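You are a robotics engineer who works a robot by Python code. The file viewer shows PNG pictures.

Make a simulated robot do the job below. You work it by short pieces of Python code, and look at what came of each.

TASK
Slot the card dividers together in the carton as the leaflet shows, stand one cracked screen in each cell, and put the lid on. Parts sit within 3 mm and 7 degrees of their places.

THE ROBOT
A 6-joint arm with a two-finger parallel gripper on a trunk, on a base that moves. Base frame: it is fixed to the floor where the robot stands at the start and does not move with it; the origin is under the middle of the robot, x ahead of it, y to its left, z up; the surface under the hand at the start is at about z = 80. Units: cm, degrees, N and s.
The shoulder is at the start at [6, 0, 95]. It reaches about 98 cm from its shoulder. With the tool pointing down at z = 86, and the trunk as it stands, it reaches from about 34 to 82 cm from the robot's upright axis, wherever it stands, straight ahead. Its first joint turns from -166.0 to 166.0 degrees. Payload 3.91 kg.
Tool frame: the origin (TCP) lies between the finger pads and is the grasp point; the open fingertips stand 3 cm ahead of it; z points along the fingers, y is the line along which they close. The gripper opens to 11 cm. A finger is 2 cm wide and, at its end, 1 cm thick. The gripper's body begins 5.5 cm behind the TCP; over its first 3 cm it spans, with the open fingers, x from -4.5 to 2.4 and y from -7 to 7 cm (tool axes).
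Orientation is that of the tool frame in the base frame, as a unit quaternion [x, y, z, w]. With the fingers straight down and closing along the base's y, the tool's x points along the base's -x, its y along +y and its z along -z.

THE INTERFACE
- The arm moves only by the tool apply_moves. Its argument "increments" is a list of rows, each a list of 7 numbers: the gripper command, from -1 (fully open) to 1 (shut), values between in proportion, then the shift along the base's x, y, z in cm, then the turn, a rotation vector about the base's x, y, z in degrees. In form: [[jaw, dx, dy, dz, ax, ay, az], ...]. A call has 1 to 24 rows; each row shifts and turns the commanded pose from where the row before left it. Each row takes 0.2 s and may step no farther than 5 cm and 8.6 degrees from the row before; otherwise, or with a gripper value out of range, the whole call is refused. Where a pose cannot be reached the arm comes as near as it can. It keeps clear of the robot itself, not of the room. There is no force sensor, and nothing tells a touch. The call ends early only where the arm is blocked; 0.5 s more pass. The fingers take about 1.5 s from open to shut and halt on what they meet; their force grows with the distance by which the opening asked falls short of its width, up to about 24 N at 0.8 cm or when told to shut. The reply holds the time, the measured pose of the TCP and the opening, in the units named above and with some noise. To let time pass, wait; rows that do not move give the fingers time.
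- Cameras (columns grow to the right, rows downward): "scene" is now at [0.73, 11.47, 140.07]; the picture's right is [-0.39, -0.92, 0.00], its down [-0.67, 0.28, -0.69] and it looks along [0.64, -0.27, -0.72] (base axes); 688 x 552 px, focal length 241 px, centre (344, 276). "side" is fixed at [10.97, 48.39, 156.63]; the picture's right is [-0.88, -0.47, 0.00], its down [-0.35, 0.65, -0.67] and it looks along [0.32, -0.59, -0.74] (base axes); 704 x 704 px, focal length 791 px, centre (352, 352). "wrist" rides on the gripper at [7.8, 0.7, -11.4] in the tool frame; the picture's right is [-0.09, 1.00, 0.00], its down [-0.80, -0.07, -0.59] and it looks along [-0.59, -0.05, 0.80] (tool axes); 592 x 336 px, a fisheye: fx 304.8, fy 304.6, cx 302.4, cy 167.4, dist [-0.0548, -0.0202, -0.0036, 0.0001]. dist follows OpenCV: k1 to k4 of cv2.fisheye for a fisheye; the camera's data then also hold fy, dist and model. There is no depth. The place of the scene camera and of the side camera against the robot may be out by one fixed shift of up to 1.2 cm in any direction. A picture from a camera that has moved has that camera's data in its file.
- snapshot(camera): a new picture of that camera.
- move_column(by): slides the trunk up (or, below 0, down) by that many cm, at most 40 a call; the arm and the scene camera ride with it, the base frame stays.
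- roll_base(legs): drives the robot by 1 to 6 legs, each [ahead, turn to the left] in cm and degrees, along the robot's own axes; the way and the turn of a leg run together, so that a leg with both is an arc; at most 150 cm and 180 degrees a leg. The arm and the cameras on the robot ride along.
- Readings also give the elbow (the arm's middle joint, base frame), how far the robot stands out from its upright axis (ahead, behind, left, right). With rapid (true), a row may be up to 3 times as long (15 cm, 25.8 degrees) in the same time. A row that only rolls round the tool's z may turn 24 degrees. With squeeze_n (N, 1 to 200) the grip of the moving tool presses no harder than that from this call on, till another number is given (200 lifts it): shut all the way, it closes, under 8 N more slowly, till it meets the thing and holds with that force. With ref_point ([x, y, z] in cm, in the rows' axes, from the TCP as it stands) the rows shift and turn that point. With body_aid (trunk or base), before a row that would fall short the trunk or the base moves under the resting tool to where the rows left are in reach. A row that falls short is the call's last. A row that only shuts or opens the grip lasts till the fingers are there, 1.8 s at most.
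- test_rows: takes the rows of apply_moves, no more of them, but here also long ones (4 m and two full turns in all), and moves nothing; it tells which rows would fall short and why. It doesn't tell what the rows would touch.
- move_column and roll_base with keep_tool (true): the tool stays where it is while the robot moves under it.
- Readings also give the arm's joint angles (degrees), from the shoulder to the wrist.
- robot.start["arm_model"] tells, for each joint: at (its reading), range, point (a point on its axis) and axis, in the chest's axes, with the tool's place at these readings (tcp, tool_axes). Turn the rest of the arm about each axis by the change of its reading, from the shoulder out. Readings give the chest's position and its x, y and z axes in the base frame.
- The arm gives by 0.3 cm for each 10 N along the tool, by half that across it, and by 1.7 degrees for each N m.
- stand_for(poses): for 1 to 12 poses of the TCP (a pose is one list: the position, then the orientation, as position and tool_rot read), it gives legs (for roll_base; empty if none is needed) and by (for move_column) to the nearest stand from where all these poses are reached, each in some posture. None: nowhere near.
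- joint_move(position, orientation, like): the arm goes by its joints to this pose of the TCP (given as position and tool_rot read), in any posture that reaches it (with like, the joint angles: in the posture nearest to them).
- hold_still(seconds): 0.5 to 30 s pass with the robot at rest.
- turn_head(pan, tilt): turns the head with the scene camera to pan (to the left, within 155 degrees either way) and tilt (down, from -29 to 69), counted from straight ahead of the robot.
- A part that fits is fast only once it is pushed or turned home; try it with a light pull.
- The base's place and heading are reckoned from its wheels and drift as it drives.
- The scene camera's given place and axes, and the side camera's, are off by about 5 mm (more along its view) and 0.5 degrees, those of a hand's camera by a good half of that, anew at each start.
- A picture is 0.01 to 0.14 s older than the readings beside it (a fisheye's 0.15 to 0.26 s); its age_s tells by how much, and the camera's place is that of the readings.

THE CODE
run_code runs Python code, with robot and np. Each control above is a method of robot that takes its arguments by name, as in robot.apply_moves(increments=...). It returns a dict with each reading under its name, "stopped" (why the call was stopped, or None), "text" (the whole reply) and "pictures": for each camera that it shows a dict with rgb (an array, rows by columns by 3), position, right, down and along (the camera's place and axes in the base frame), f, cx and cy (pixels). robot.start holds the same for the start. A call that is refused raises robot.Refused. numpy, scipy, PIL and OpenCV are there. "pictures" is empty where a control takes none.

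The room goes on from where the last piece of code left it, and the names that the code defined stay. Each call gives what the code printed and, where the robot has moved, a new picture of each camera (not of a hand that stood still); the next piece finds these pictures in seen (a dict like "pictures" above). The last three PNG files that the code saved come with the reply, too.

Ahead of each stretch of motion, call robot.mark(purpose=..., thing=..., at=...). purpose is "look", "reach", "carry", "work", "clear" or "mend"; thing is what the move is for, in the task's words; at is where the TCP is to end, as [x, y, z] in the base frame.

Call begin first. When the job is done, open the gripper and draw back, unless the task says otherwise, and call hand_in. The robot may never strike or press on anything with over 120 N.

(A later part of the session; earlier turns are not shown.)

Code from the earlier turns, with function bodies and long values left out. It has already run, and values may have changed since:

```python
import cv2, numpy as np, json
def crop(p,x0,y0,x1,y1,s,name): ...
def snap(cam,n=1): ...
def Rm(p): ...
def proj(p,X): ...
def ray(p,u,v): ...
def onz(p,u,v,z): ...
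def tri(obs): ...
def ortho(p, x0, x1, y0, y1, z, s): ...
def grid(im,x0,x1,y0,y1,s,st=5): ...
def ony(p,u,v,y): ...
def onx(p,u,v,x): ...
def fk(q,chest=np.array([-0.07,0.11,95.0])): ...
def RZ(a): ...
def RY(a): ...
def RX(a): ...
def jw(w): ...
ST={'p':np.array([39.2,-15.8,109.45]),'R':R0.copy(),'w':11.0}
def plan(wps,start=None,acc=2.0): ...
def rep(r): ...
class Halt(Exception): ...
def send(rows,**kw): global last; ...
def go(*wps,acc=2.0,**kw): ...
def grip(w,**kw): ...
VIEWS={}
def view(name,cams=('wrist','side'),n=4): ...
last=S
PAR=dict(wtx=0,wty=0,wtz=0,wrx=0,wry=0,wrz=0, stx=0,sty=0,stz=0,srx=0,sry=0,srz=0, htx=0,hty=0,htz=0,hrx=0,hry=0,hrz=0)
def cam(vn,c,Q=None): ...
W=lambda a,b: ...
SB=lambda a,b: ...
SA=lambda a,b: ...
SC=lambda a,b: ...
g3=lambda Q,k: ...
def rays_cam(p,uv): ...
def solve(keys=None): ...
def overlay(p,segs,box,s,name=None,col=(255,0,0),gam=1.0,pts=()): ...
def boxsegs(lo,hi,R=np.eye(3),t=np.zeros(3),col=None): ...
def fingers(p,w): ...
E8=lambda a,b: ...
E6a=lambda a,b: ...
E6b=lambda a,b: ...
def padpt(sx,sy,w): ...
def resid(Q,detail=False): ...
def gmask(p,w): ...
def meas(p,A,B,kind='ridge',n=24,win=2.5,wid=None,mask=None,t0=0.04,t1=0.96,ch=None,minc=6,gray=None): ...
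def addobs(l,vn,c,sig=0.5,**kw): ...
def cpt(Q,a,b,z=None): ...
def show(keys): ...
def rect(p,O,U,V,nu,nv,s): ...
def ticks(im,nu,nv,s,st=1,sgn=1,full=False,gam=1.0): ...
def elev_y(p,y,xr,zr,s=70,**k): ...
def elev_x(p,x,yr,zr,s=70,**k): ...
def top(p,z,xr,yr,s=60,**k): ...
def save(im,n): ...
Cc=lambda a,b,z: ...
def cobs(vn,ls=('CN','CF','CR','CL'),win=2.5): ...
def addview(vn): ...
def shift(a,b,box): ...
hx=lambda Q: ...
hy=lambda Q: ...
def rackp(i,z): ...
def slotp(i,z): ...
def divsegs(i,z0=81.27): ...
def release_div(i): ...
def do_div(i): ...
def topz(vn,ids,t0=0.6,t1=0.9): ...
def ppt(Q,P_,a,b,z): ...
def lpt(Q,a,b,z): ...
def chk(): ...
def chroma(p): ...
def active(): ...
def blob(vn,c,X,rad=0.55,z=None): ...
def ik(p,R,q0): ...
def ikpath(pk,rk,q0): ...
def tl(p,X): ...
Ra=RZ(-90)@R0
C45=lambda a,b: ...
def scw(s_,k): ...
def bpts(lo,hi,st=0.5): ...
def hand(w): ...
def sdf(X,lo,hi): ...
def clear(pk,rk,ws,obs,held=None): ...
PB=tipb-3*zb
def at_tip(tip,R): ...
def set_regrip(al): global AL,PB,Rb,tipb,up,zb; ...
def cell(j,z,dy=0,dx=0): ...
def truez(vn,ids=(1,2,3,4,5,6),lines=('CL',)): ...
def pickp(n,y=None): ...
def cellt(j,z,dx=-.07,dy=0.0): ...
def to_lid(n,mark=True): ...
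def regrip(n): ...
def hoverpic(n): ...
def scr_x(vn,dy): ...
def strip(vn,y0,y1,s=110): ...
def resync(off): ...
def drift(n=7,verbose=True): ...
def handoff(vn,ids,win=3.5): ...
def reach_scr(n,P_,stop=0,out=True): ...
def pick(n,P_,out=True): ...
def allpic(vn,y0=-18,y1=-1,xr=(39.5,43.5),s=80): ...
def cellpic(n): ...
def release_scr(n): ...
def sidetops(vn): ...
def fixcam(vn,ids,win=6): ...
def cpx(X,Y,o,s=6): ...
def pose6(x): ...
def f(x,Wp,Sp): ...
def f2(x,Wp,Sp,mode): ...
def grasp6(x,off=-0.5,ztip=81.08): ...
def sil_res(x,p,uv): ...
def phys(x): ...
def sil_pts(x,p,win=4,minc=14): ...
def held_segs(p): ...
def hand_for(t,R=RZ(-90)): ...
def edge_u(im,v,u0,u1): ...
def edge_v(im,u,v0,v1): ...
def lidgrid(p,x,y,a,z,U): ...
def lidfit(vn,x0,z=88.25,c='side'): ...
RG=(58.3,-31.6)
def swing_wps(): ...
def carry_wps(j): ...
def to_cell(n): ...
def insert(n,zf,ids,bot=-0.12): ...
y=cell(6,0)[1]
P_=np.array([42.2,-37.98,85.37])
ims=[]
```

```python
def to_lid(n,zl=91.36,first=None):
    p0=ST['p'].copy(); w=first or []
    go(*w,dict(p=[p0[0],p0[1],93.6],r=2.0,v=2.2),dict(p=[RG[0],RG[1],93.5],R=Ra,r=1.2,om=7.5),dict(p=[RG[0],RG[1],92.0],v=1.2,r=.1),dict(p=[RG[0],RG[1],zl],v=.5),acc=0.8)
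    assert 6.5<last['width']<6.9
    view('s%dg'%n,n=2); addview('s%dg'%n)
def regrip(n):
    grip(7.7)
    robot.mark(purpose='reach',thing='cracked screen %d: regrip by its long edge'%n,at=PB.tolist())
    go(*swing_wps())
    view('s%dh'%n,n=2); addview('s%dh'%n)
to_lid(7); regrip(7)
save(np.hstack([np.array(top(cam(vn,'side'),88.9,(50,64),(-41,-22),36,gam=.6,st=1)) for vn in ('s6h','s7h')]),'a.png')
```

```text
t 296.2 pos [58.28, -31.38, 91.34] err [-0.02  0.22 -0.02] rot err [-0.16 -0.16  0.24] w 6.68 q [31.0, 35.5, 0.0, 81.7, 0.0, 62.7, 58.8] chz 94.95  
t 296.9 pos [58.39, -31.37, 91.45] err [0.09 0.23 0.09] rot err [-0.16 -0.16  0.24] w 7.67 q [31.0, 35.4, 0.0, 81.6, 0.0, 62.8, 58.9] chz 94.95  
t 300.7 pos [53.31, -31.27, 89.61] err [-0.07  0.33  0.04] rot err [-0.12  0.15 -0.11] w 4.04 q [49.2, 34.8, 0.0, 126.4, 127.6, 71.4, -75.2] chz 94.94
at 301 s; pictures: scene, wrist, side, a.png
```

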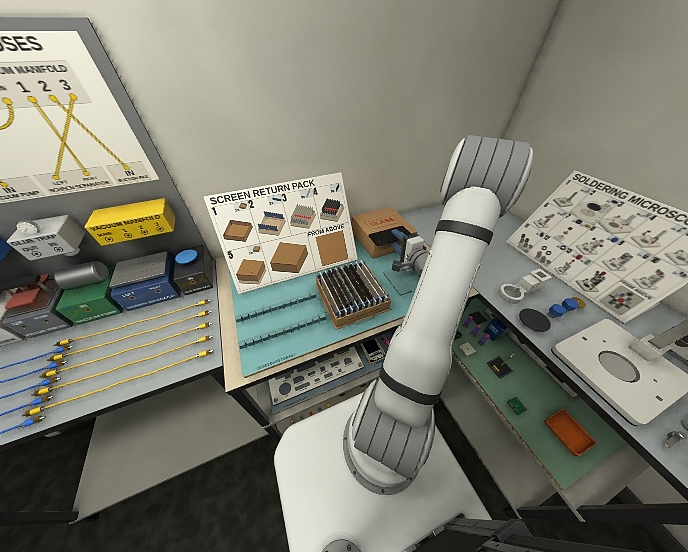

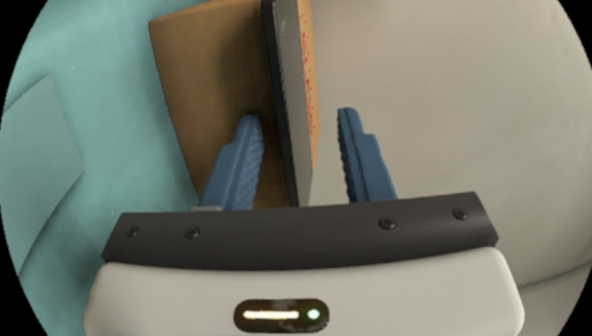

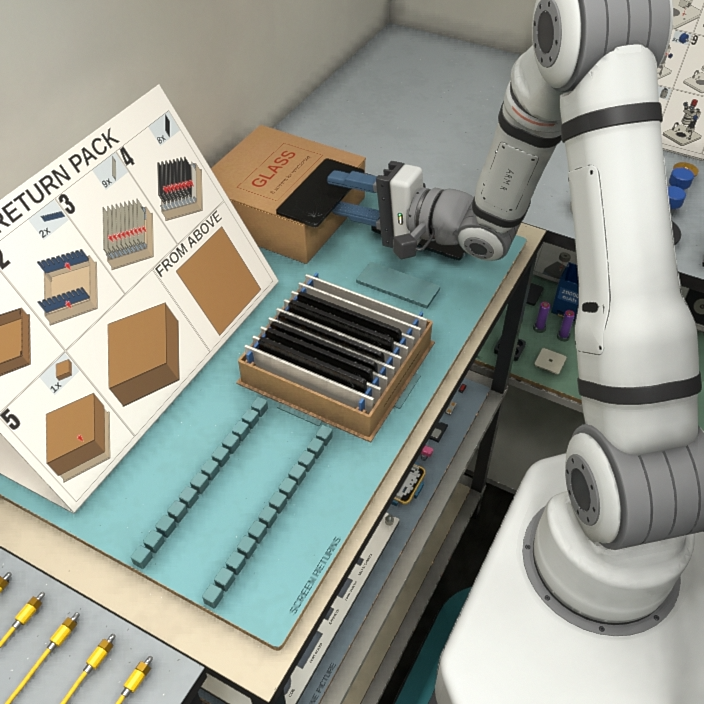

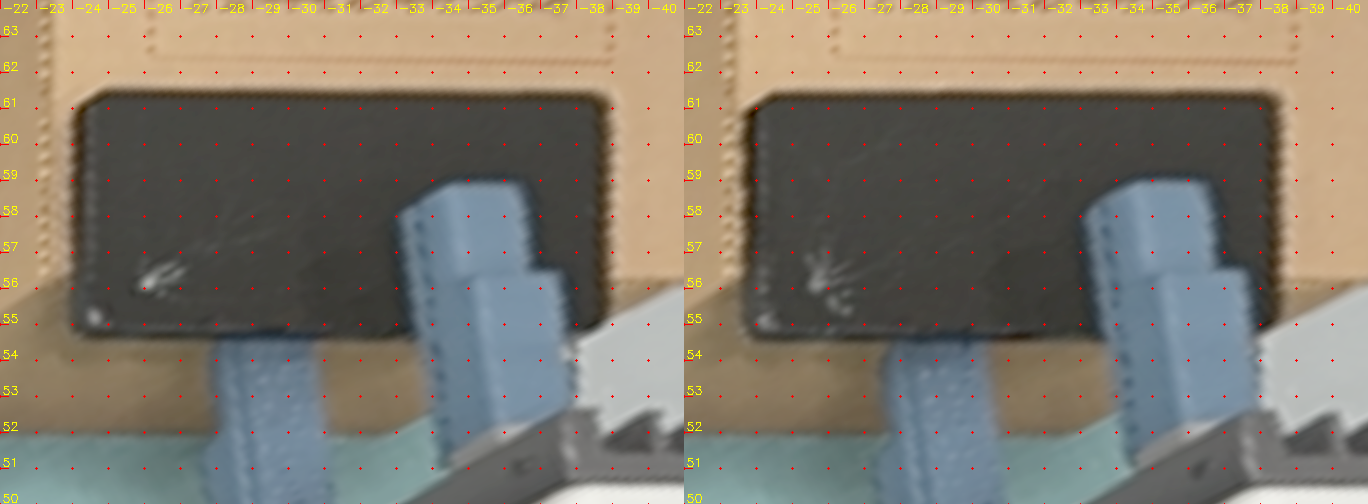

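```python
grip(0,squeeze_n=22); assert 0.45<last['width']<0.8
to_cell(7)
save(hoverpic(7),'b.png'); print(handoff('s7j',[1,4,5,6,7,8,9],win=6), handoff('s7j',[1,4,5],win=6)); save(allpic('s7j'),'a.png')
```

```text
t 301.5 pos [53.32, -31.28, 89.66] err [-0.06  0.32  0.09] rot err [ 0.05  0.21 -0.06] w 0.56 q [49.2, 34.7, 0.0, 126.4, 127.5, 71.3, -75.1] chz 94.94  
23
t 306.6 pos [43.45, -14.29, 95.72] err [-0.18  0.28  0.07] rot err [-0.2  -0.12  0.01] w 0.57 q [21.7, 6.1, 0.0, 119.0, 1.9, 55.5, -22.8] chz 94.95  
(array([ 0.11, -0.09]), 6) (array([0.14, 0.03]), 3)
at 307 s; pictures: scene, wrist, side, b.png, a.png
```

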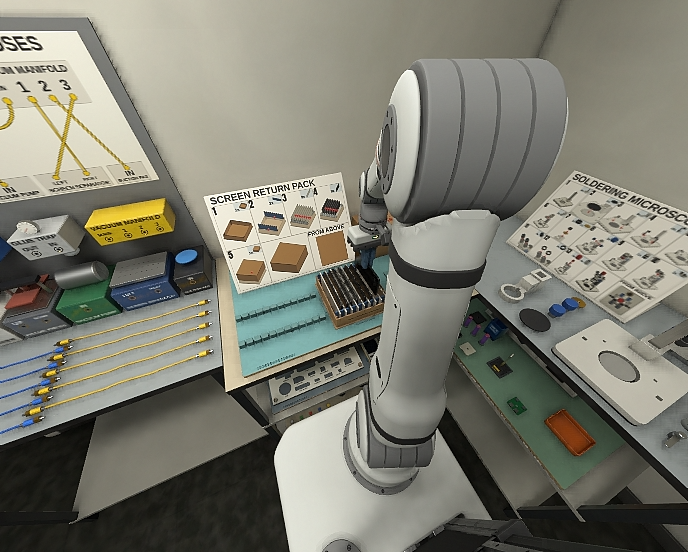

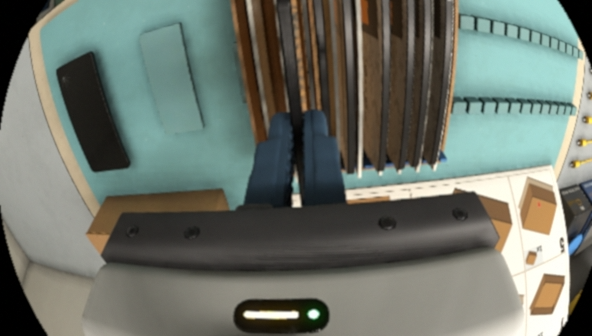

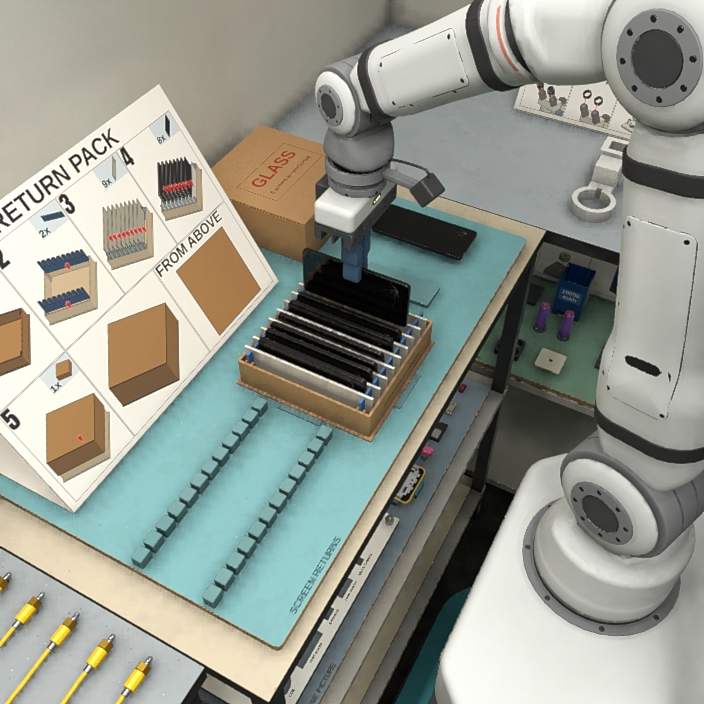

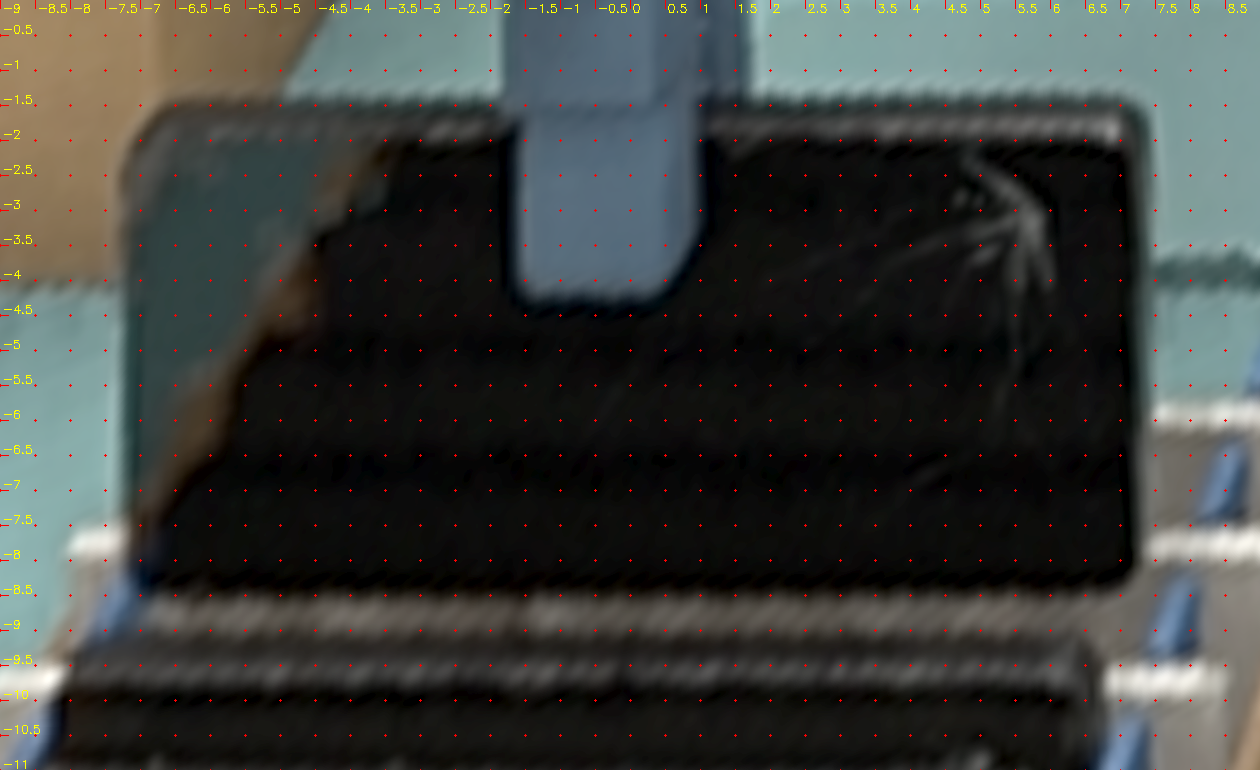

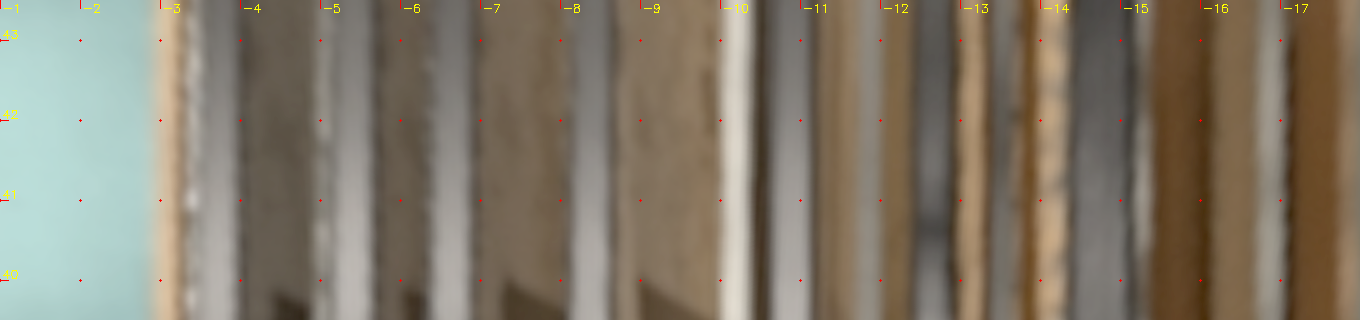

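```python
insert(7,89.76,[1,4,5,6,7,8,9],bot=-0.19)
save(cellpic(7),'a.png'); save(sidetops('s7k'),'b.png')
```

```text
s7j off [ 0.11 -0.09] 6
screen centre 43.64 [(50.84, 0.01, 12), (36.6, 0.06, 12)] ex -0.03
t 308.4 pos [43.67, -14.63, 89.67] err [ 0.01  0.21 -0.09] rot err [-0.2  -0.12  0.01] w 0.57 q [22.1, 11.2, 0.0, 123.3, 2.2, 46.2, -23.6] chz 94.94  
s7k off [ 0.16 -0.03] 2
at 308 s; pictures: scene, wrist, side, a.png, b.png
```

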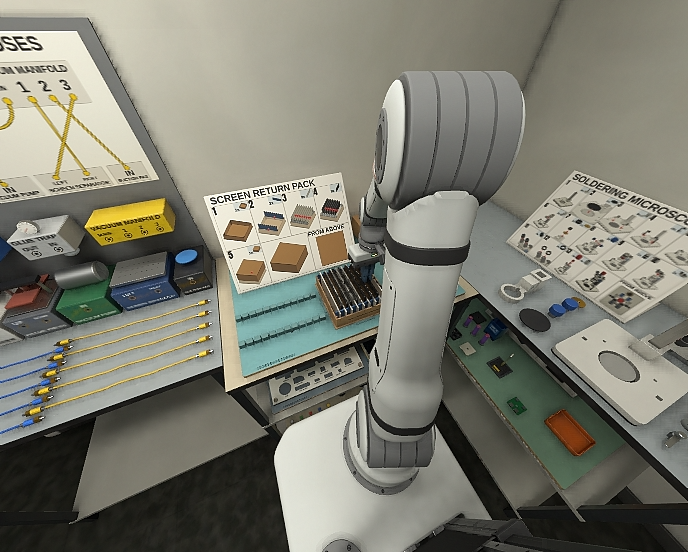

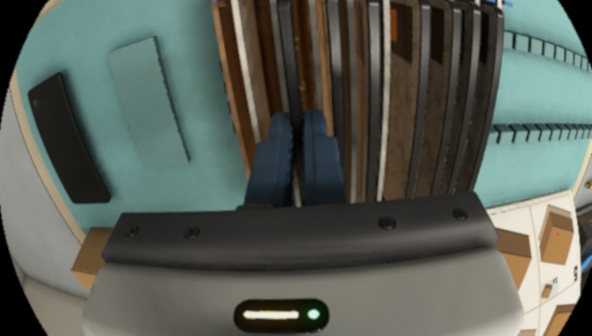

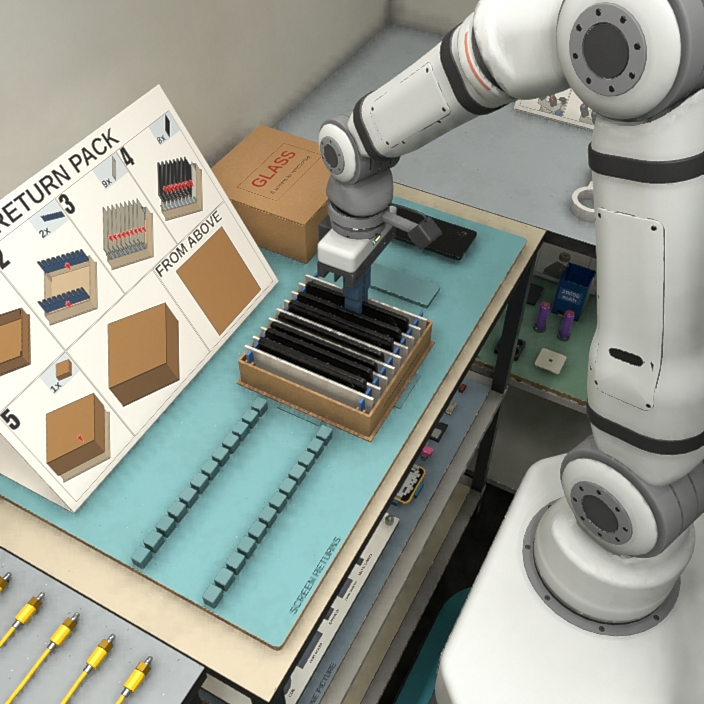

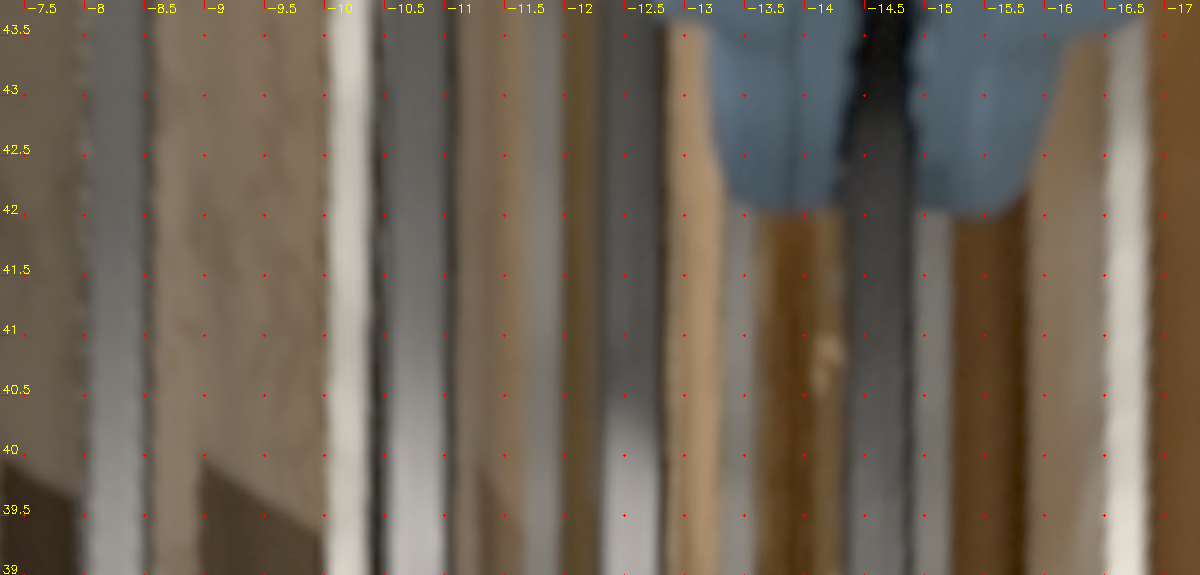

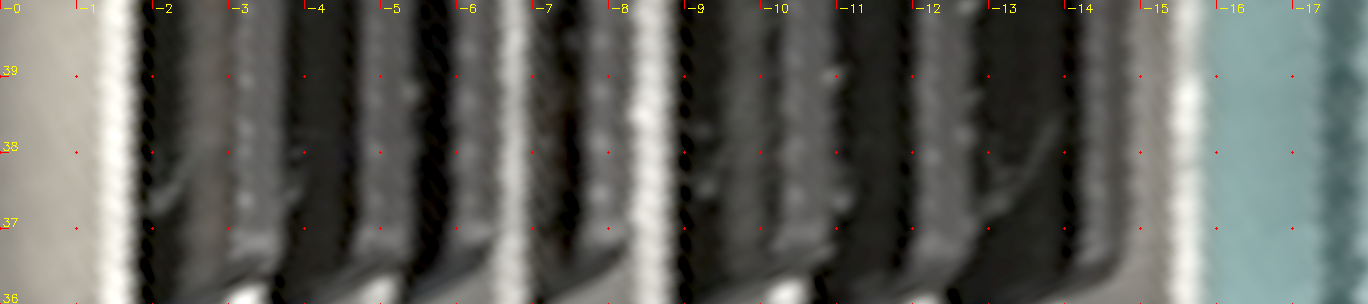

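```python
robot.mark(purpose='clear',thing='cracked screen 7',at=(ST['p']+[0,0,2]).tolist())
grip(0.95)
view('s7r',n=3); addview('s7r'); PAR['s7r_ty']=PAR['s7k_ty']; PAR['s7r_tz']=PAR['s7k_tz']
y=cell(7,0)[1]; save(top(cam('s7r','wrist'),88.05,(39,43.8),(y-3,min(y+7,-1.5)),120,gam=.6,st=.5),'a.png')
P_=np.array([44.42,-38.0,84.62])
reach_scr(8,P_,out=True); view('s8a',n=3); addview('s8a')
save(sidetops('s8a'),'b.png')
```

```text
t 309.0 pos [43.6, -14.54, 89.82] err [-0.06  0.3   0.06] rot err [-0.2  -0.12  0.01] w 0.93 q [22.1, 11.2, 0.0, 123.2, 2.2, 46.3, -23.6] chz 94.95  
t 312.2 pos [44.35, -37.84, 84.65] err [-0.07  0.16  0.03] rot err [-0.11 -0.11  0.13] w 7.74 q [44.5, 31.2, 0.0, 101.3, -0.1, 47.5, -44.5] chz 94.95
at 312 s; pictures: scene, wrist, side, a.png, b.png
```

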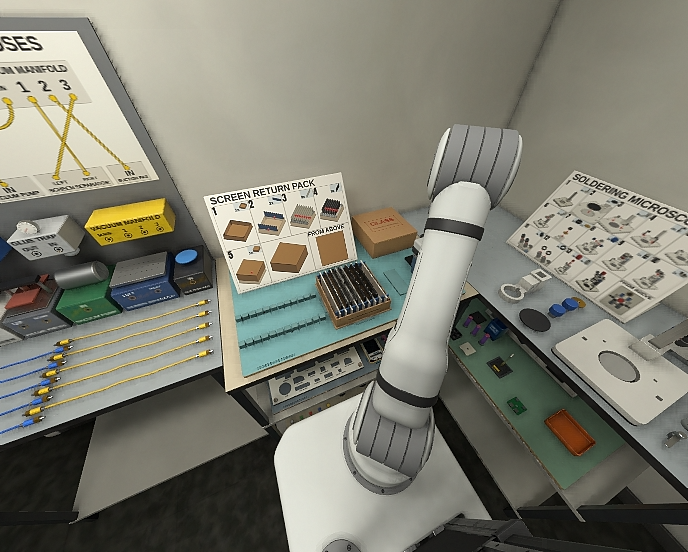

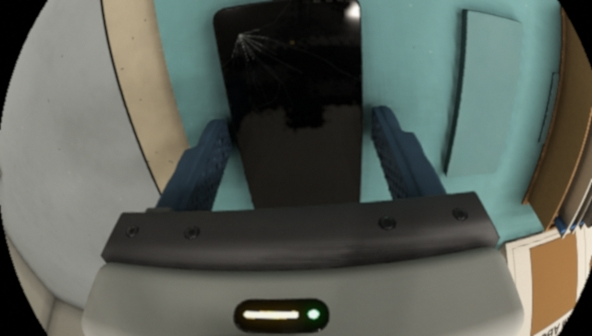

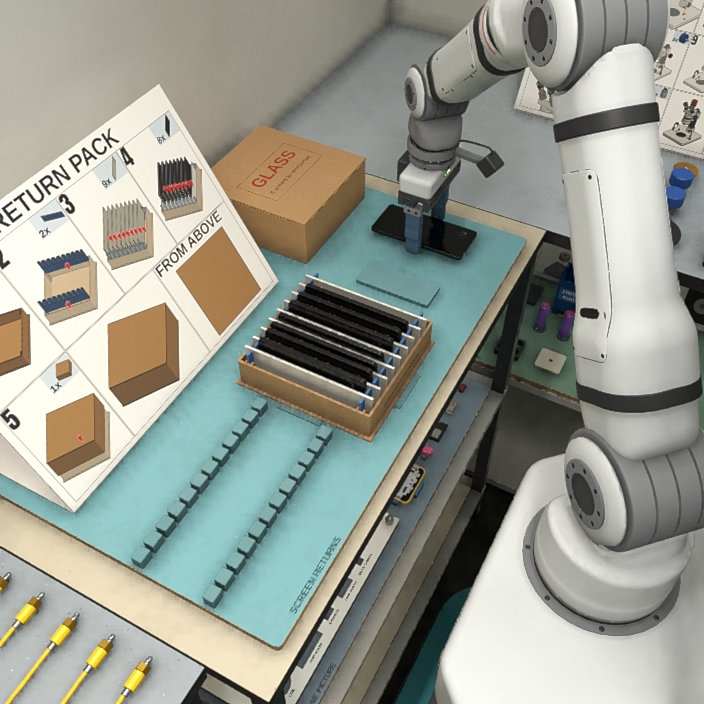

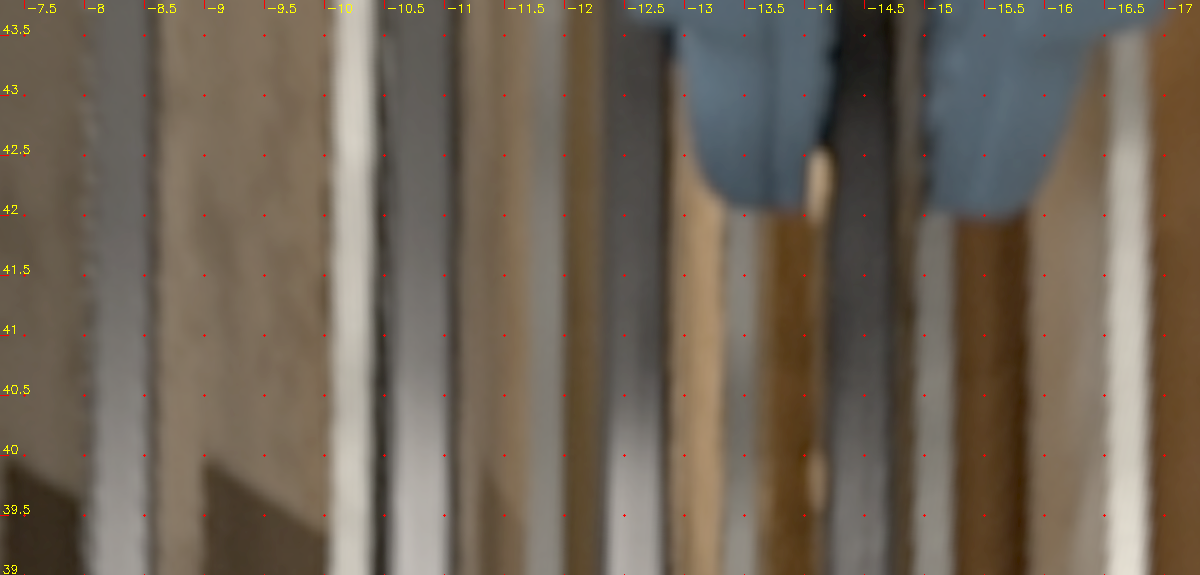

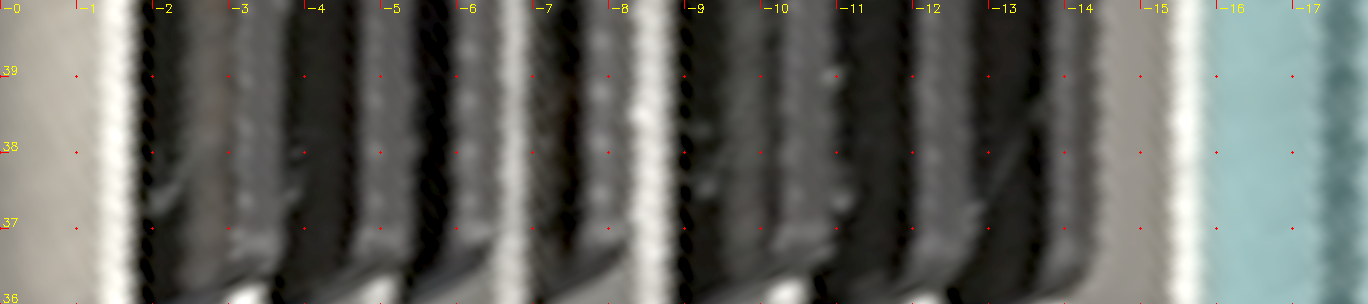

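```python
grip(0,squeeze_n=20); assert 6.5<last['width']<6.9
robot.mark(purpose='carry',thing='cracked screen 8: to the lid edge for a regrip',at=[RG[0],RG[1],91.34])
to_lid(8,zl=91.34,first=[dict(p=ST['p']+[0,0,1.2],v=.8,r=.1)]); regrip(8)
save(np.hstack([np.array(top(cam(vn,'side'),88.9,(50,64),(-41,-22),36,gam=.6,st=1)) for vn in ('s7h','s8h')]),'a.png')
```

```text
t 313.4 pos [44.37, -37.84, 84.67] err [-0.05  0.16  0.05] rot err [-0.11  0.    0.13] w 6.69 q [44.5, 31.1, 0.0, 101.2, -0.1, 47.5, -44.4] chz 94.94  
t 318.5 pos [58.32, -31.48, 91.23] err [ 0.02  0.12 -0.11] rot err [-0. -0. -0.] w 6.69 q [30.9, 35.5, 0.0, 81.7, 0.0, 62.9, 58.9] chz 94.94  
t 319.0 pos [58.34, -31.48, 91.22] err [ 0.04  0.12 -0.12] rot err [-0. -0. -0.] w 7.67 q [30.9, 35.5, 0.0, 81.6, 0.0, 62.8, 58.9] chz 94.95  
t 322.4 pos [53.28, -31.36, 89.51] err [-0.1   0.24 -0.06] rot err [-0.06  0.09 -0.05] w 3.5 q [49.3, 34.7, 0.0, 126.7, 127.7, 71.5, -75.3] chz 94.94
at 322 s; pictures: scene, wrist, side, a.png
```

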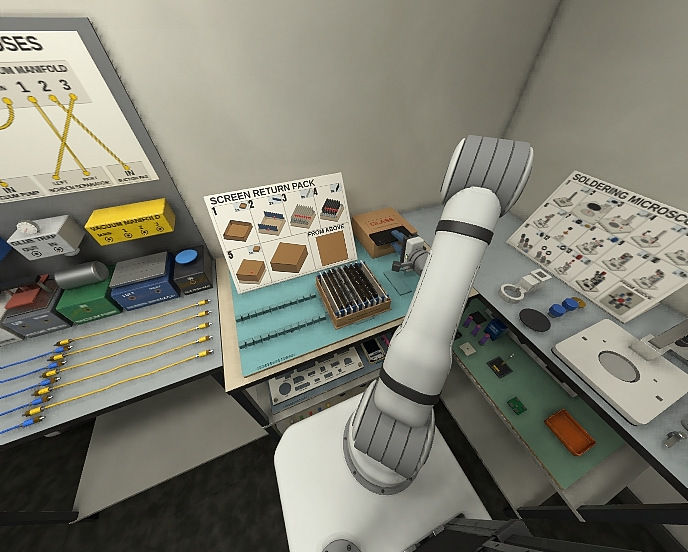

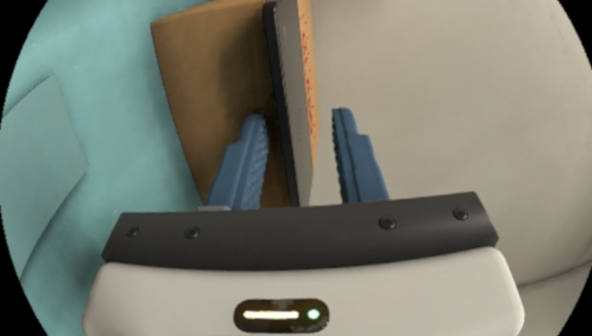

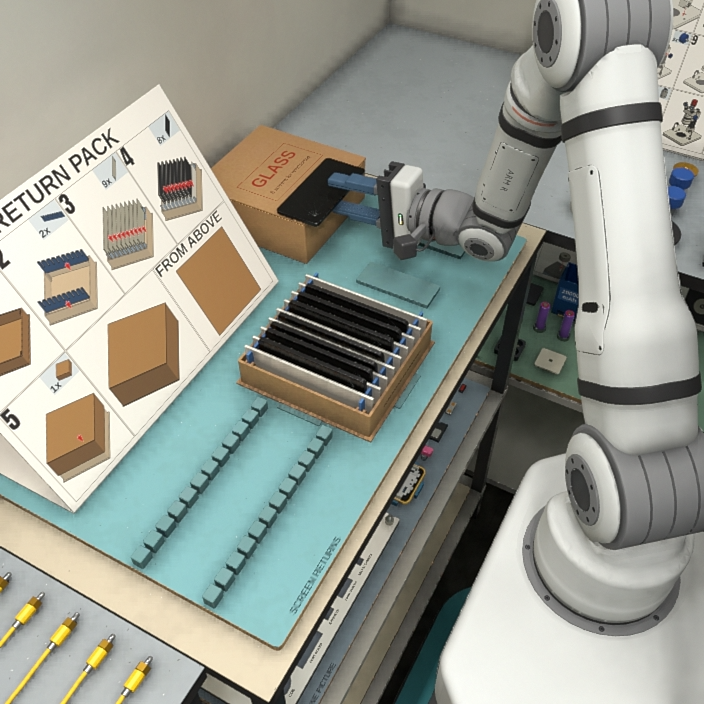

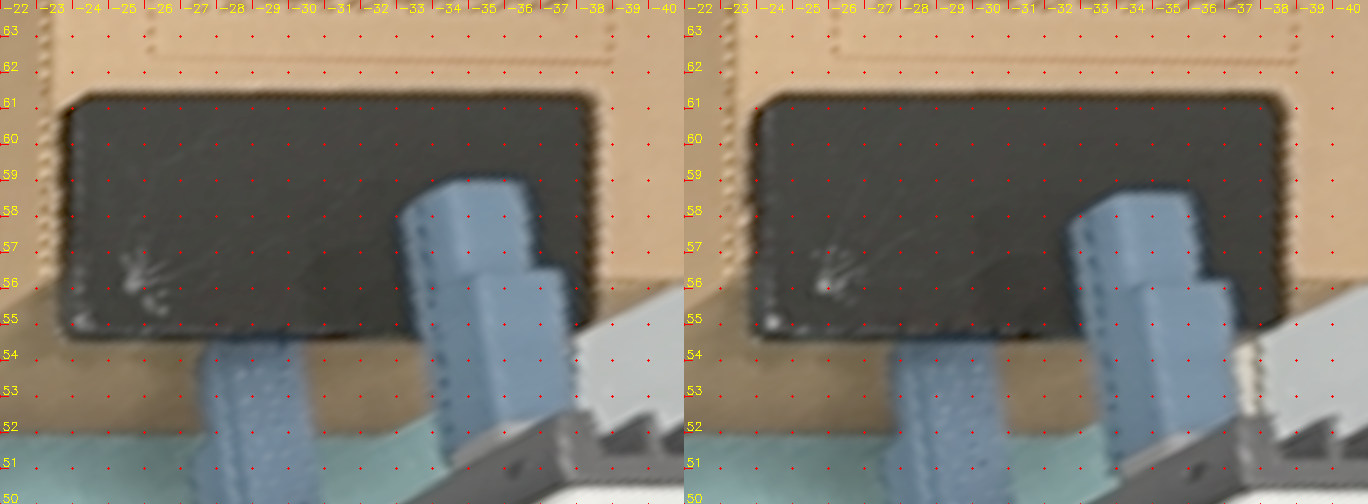

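```python
grip(0,squeeze_n=22); assert 0.45<last['width']<0.8
to_cell(8)
save(hoverpic(8),'b.png'); print(handoff('s8j',[3,4,5,6,7,8,9],win=6), handoff('s8j',[4,5],win=6)); save(allpic('s8j',y0=-19),'a.png')
```

```text
t 323.4 pos [53.31, -31.36, 89.55] err [-0.07  0.24 -0.02] rot err [-0.06  0.09 -0.05] w 0.56 q [49.2, 34.6, 0.0, 126.7, 127.7, 71.5, -75.3] chz 94.95  
23
t 328.5 pos [43.55, -16.19, 95.73] err [-0.08  0.18  0.08] rot err [-0.2   0.22  0.25] w 0.56 q [24.0, 7.1, 0.0, 117.8, 1.7, 55.9, -24.9] chz 94.95  
(array([ 0.12, -0.  ]), 1) (array([ 0.17, -0.06]), 3)
at 328 s; pictures: scene, wrist, side, b.png, a.png
```

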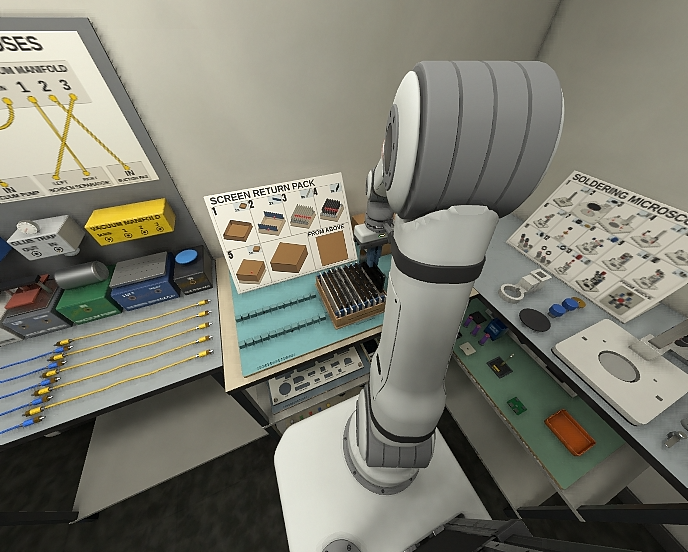

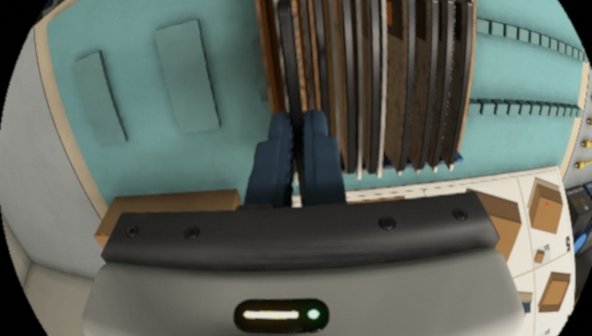

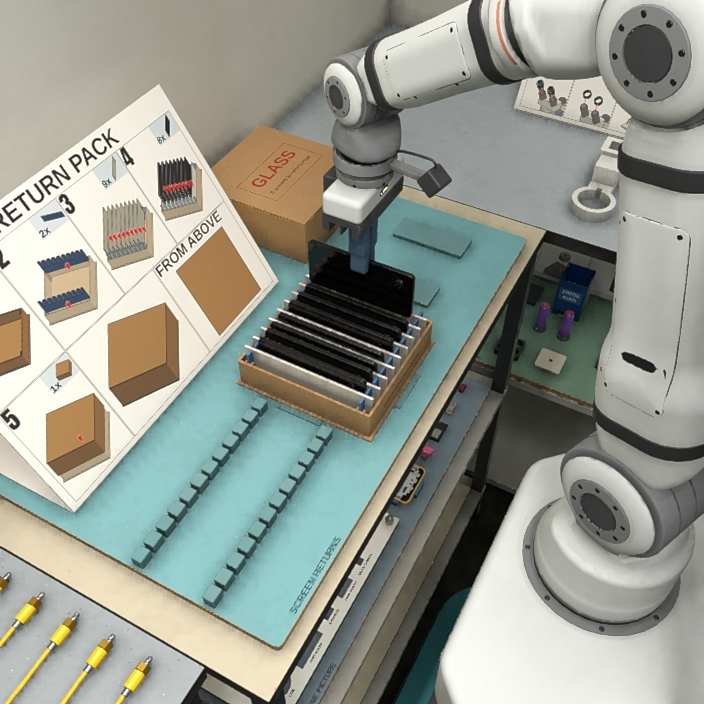

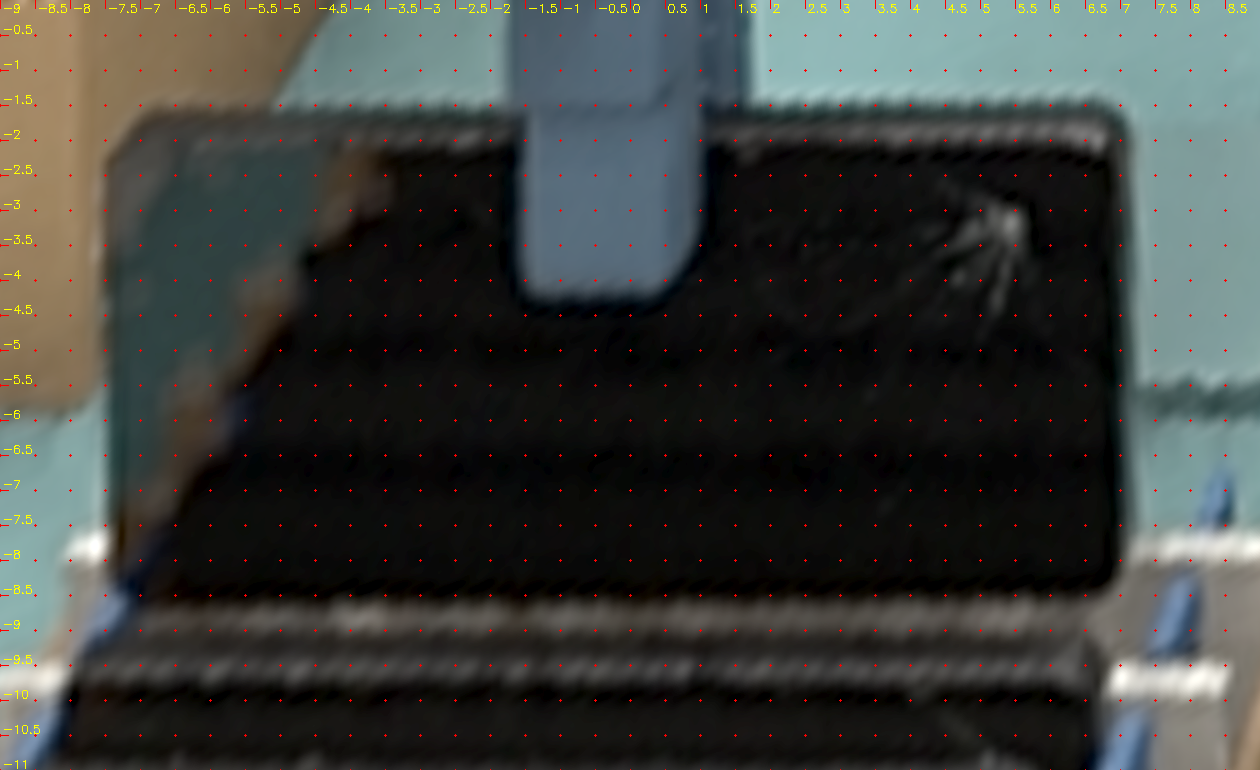

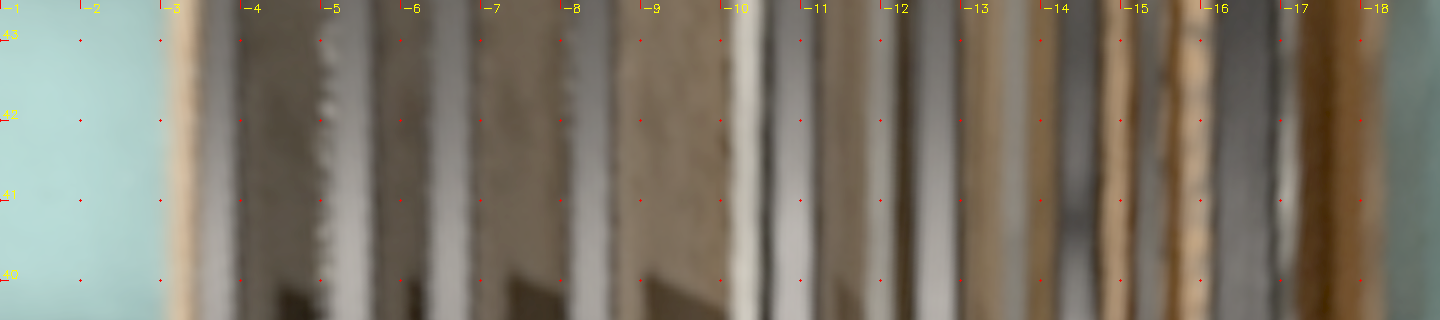

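```python
insert(8,89.82,[4,5],bot=-0.18)
save(cellpic(8),'a.png'); save(sidetops('s8k'),'b.png')
```

```text
s8j off [ 0.17 -0.06] 3
screen centre 43.85 [(51.05, 0.02, 12), (36.76, 0.08, 12)] ex 0.18
t 330.3 pos [43.41, -16.41, 89.86] err [-0.04  0.26  0.04] rot err [-0.2   0.11  0.25] w 0.56 q [24.5, 11.8, 0.0, 122.3, 1.9, 46.7, -25.9] chz 94.95  
s8k off [ 0.24 -0.32] 3
at 330 s; pictures: scene, wrist, side, a.png, b.png
```

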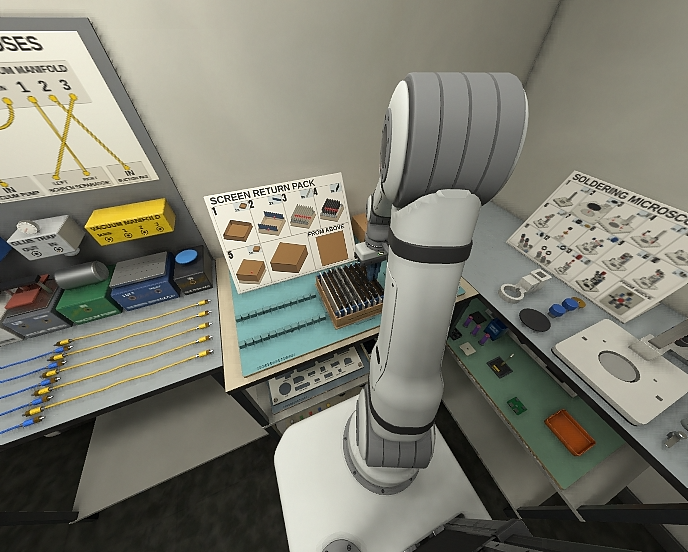

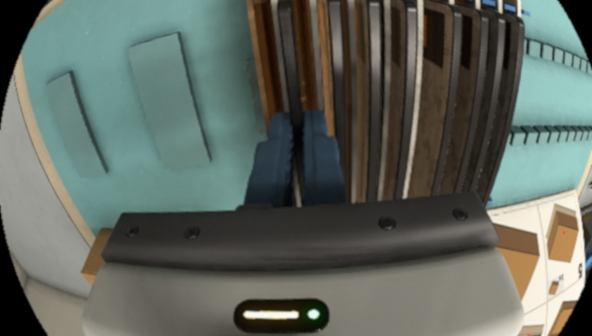

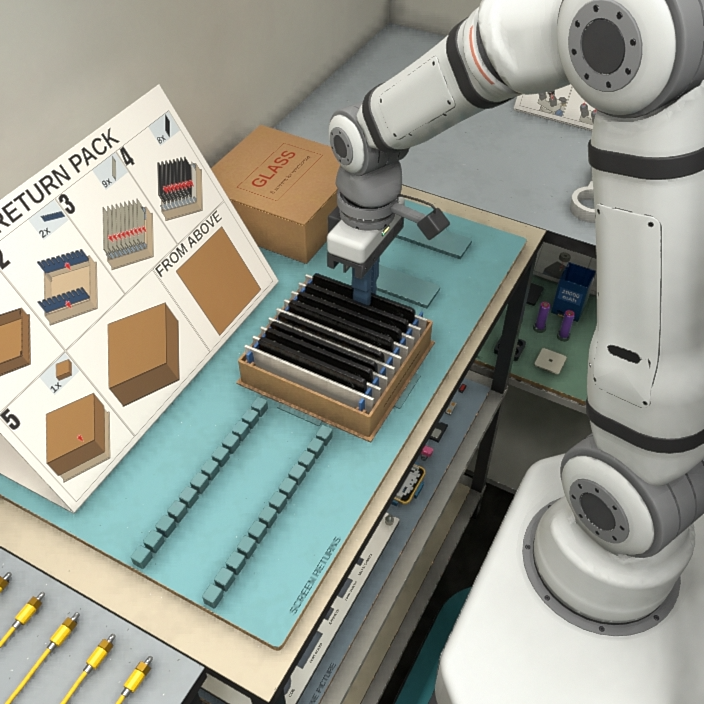

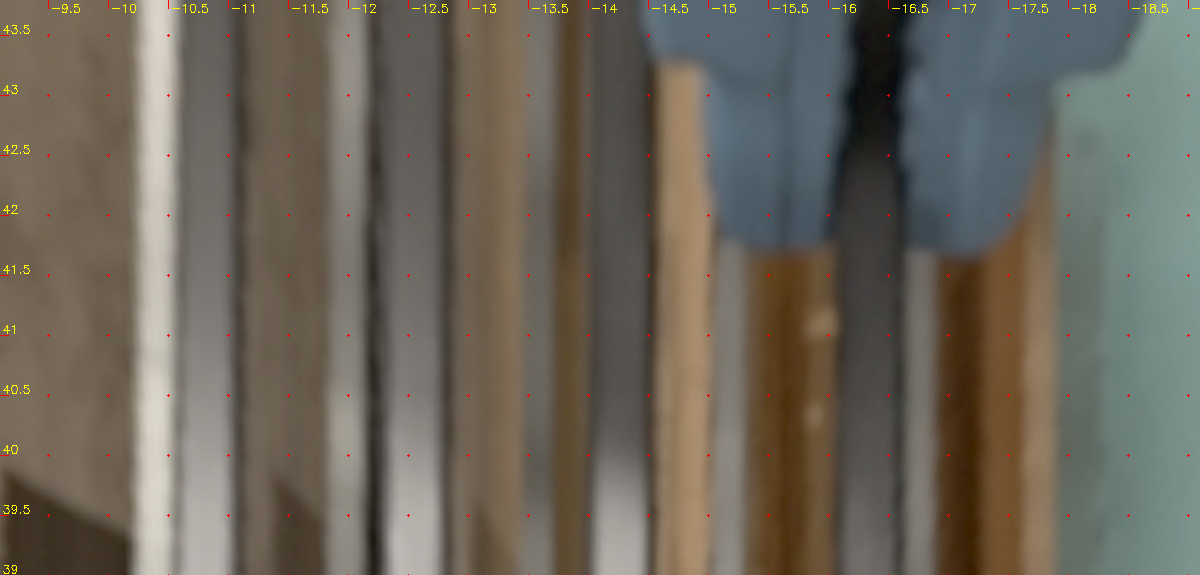

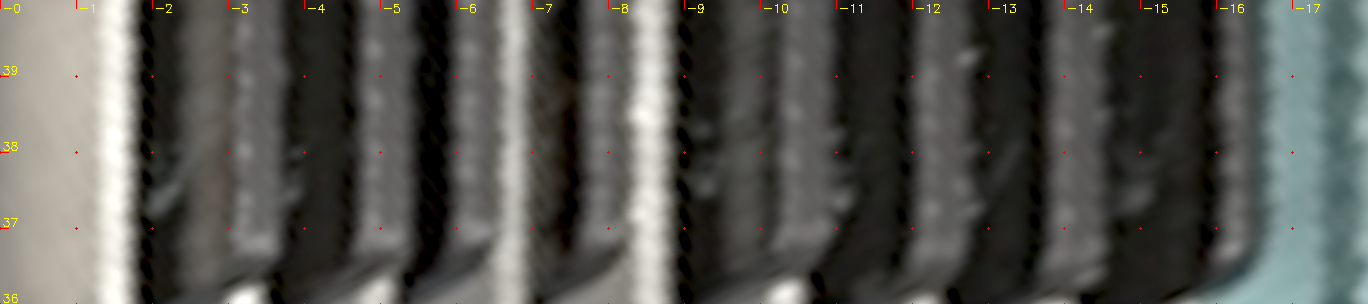

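```python
robot.mark(purpose='clear',thing='cracked screen 8',at=(ST['p']+[0,0,2]).tolist())
grip(0.95)
view('s8r',n=3); addview('s8r'); PAR['s8r_ty']=0.18; PAR['s8r_tz']=-0.05
save(top(cam('s8r','wrist'),88.05,(39,43.8),(-19,-2),80,gam=.6,st=1),'a.png'); save(sidetops('s8r'),'b.png')
```

```text
t 331.0 pos [43.25, -16.49, 89.92] err [-0.2   0.18  0.1 ] rot err [-0.2   0.11  0.25] w 0.92 q [24.5, 11.8, 0.0, 122.3, 2.0, 46.6, -25.9] chz 94.94
at 331 s; pictures: scene, wrist, side, a.png, b.png
```

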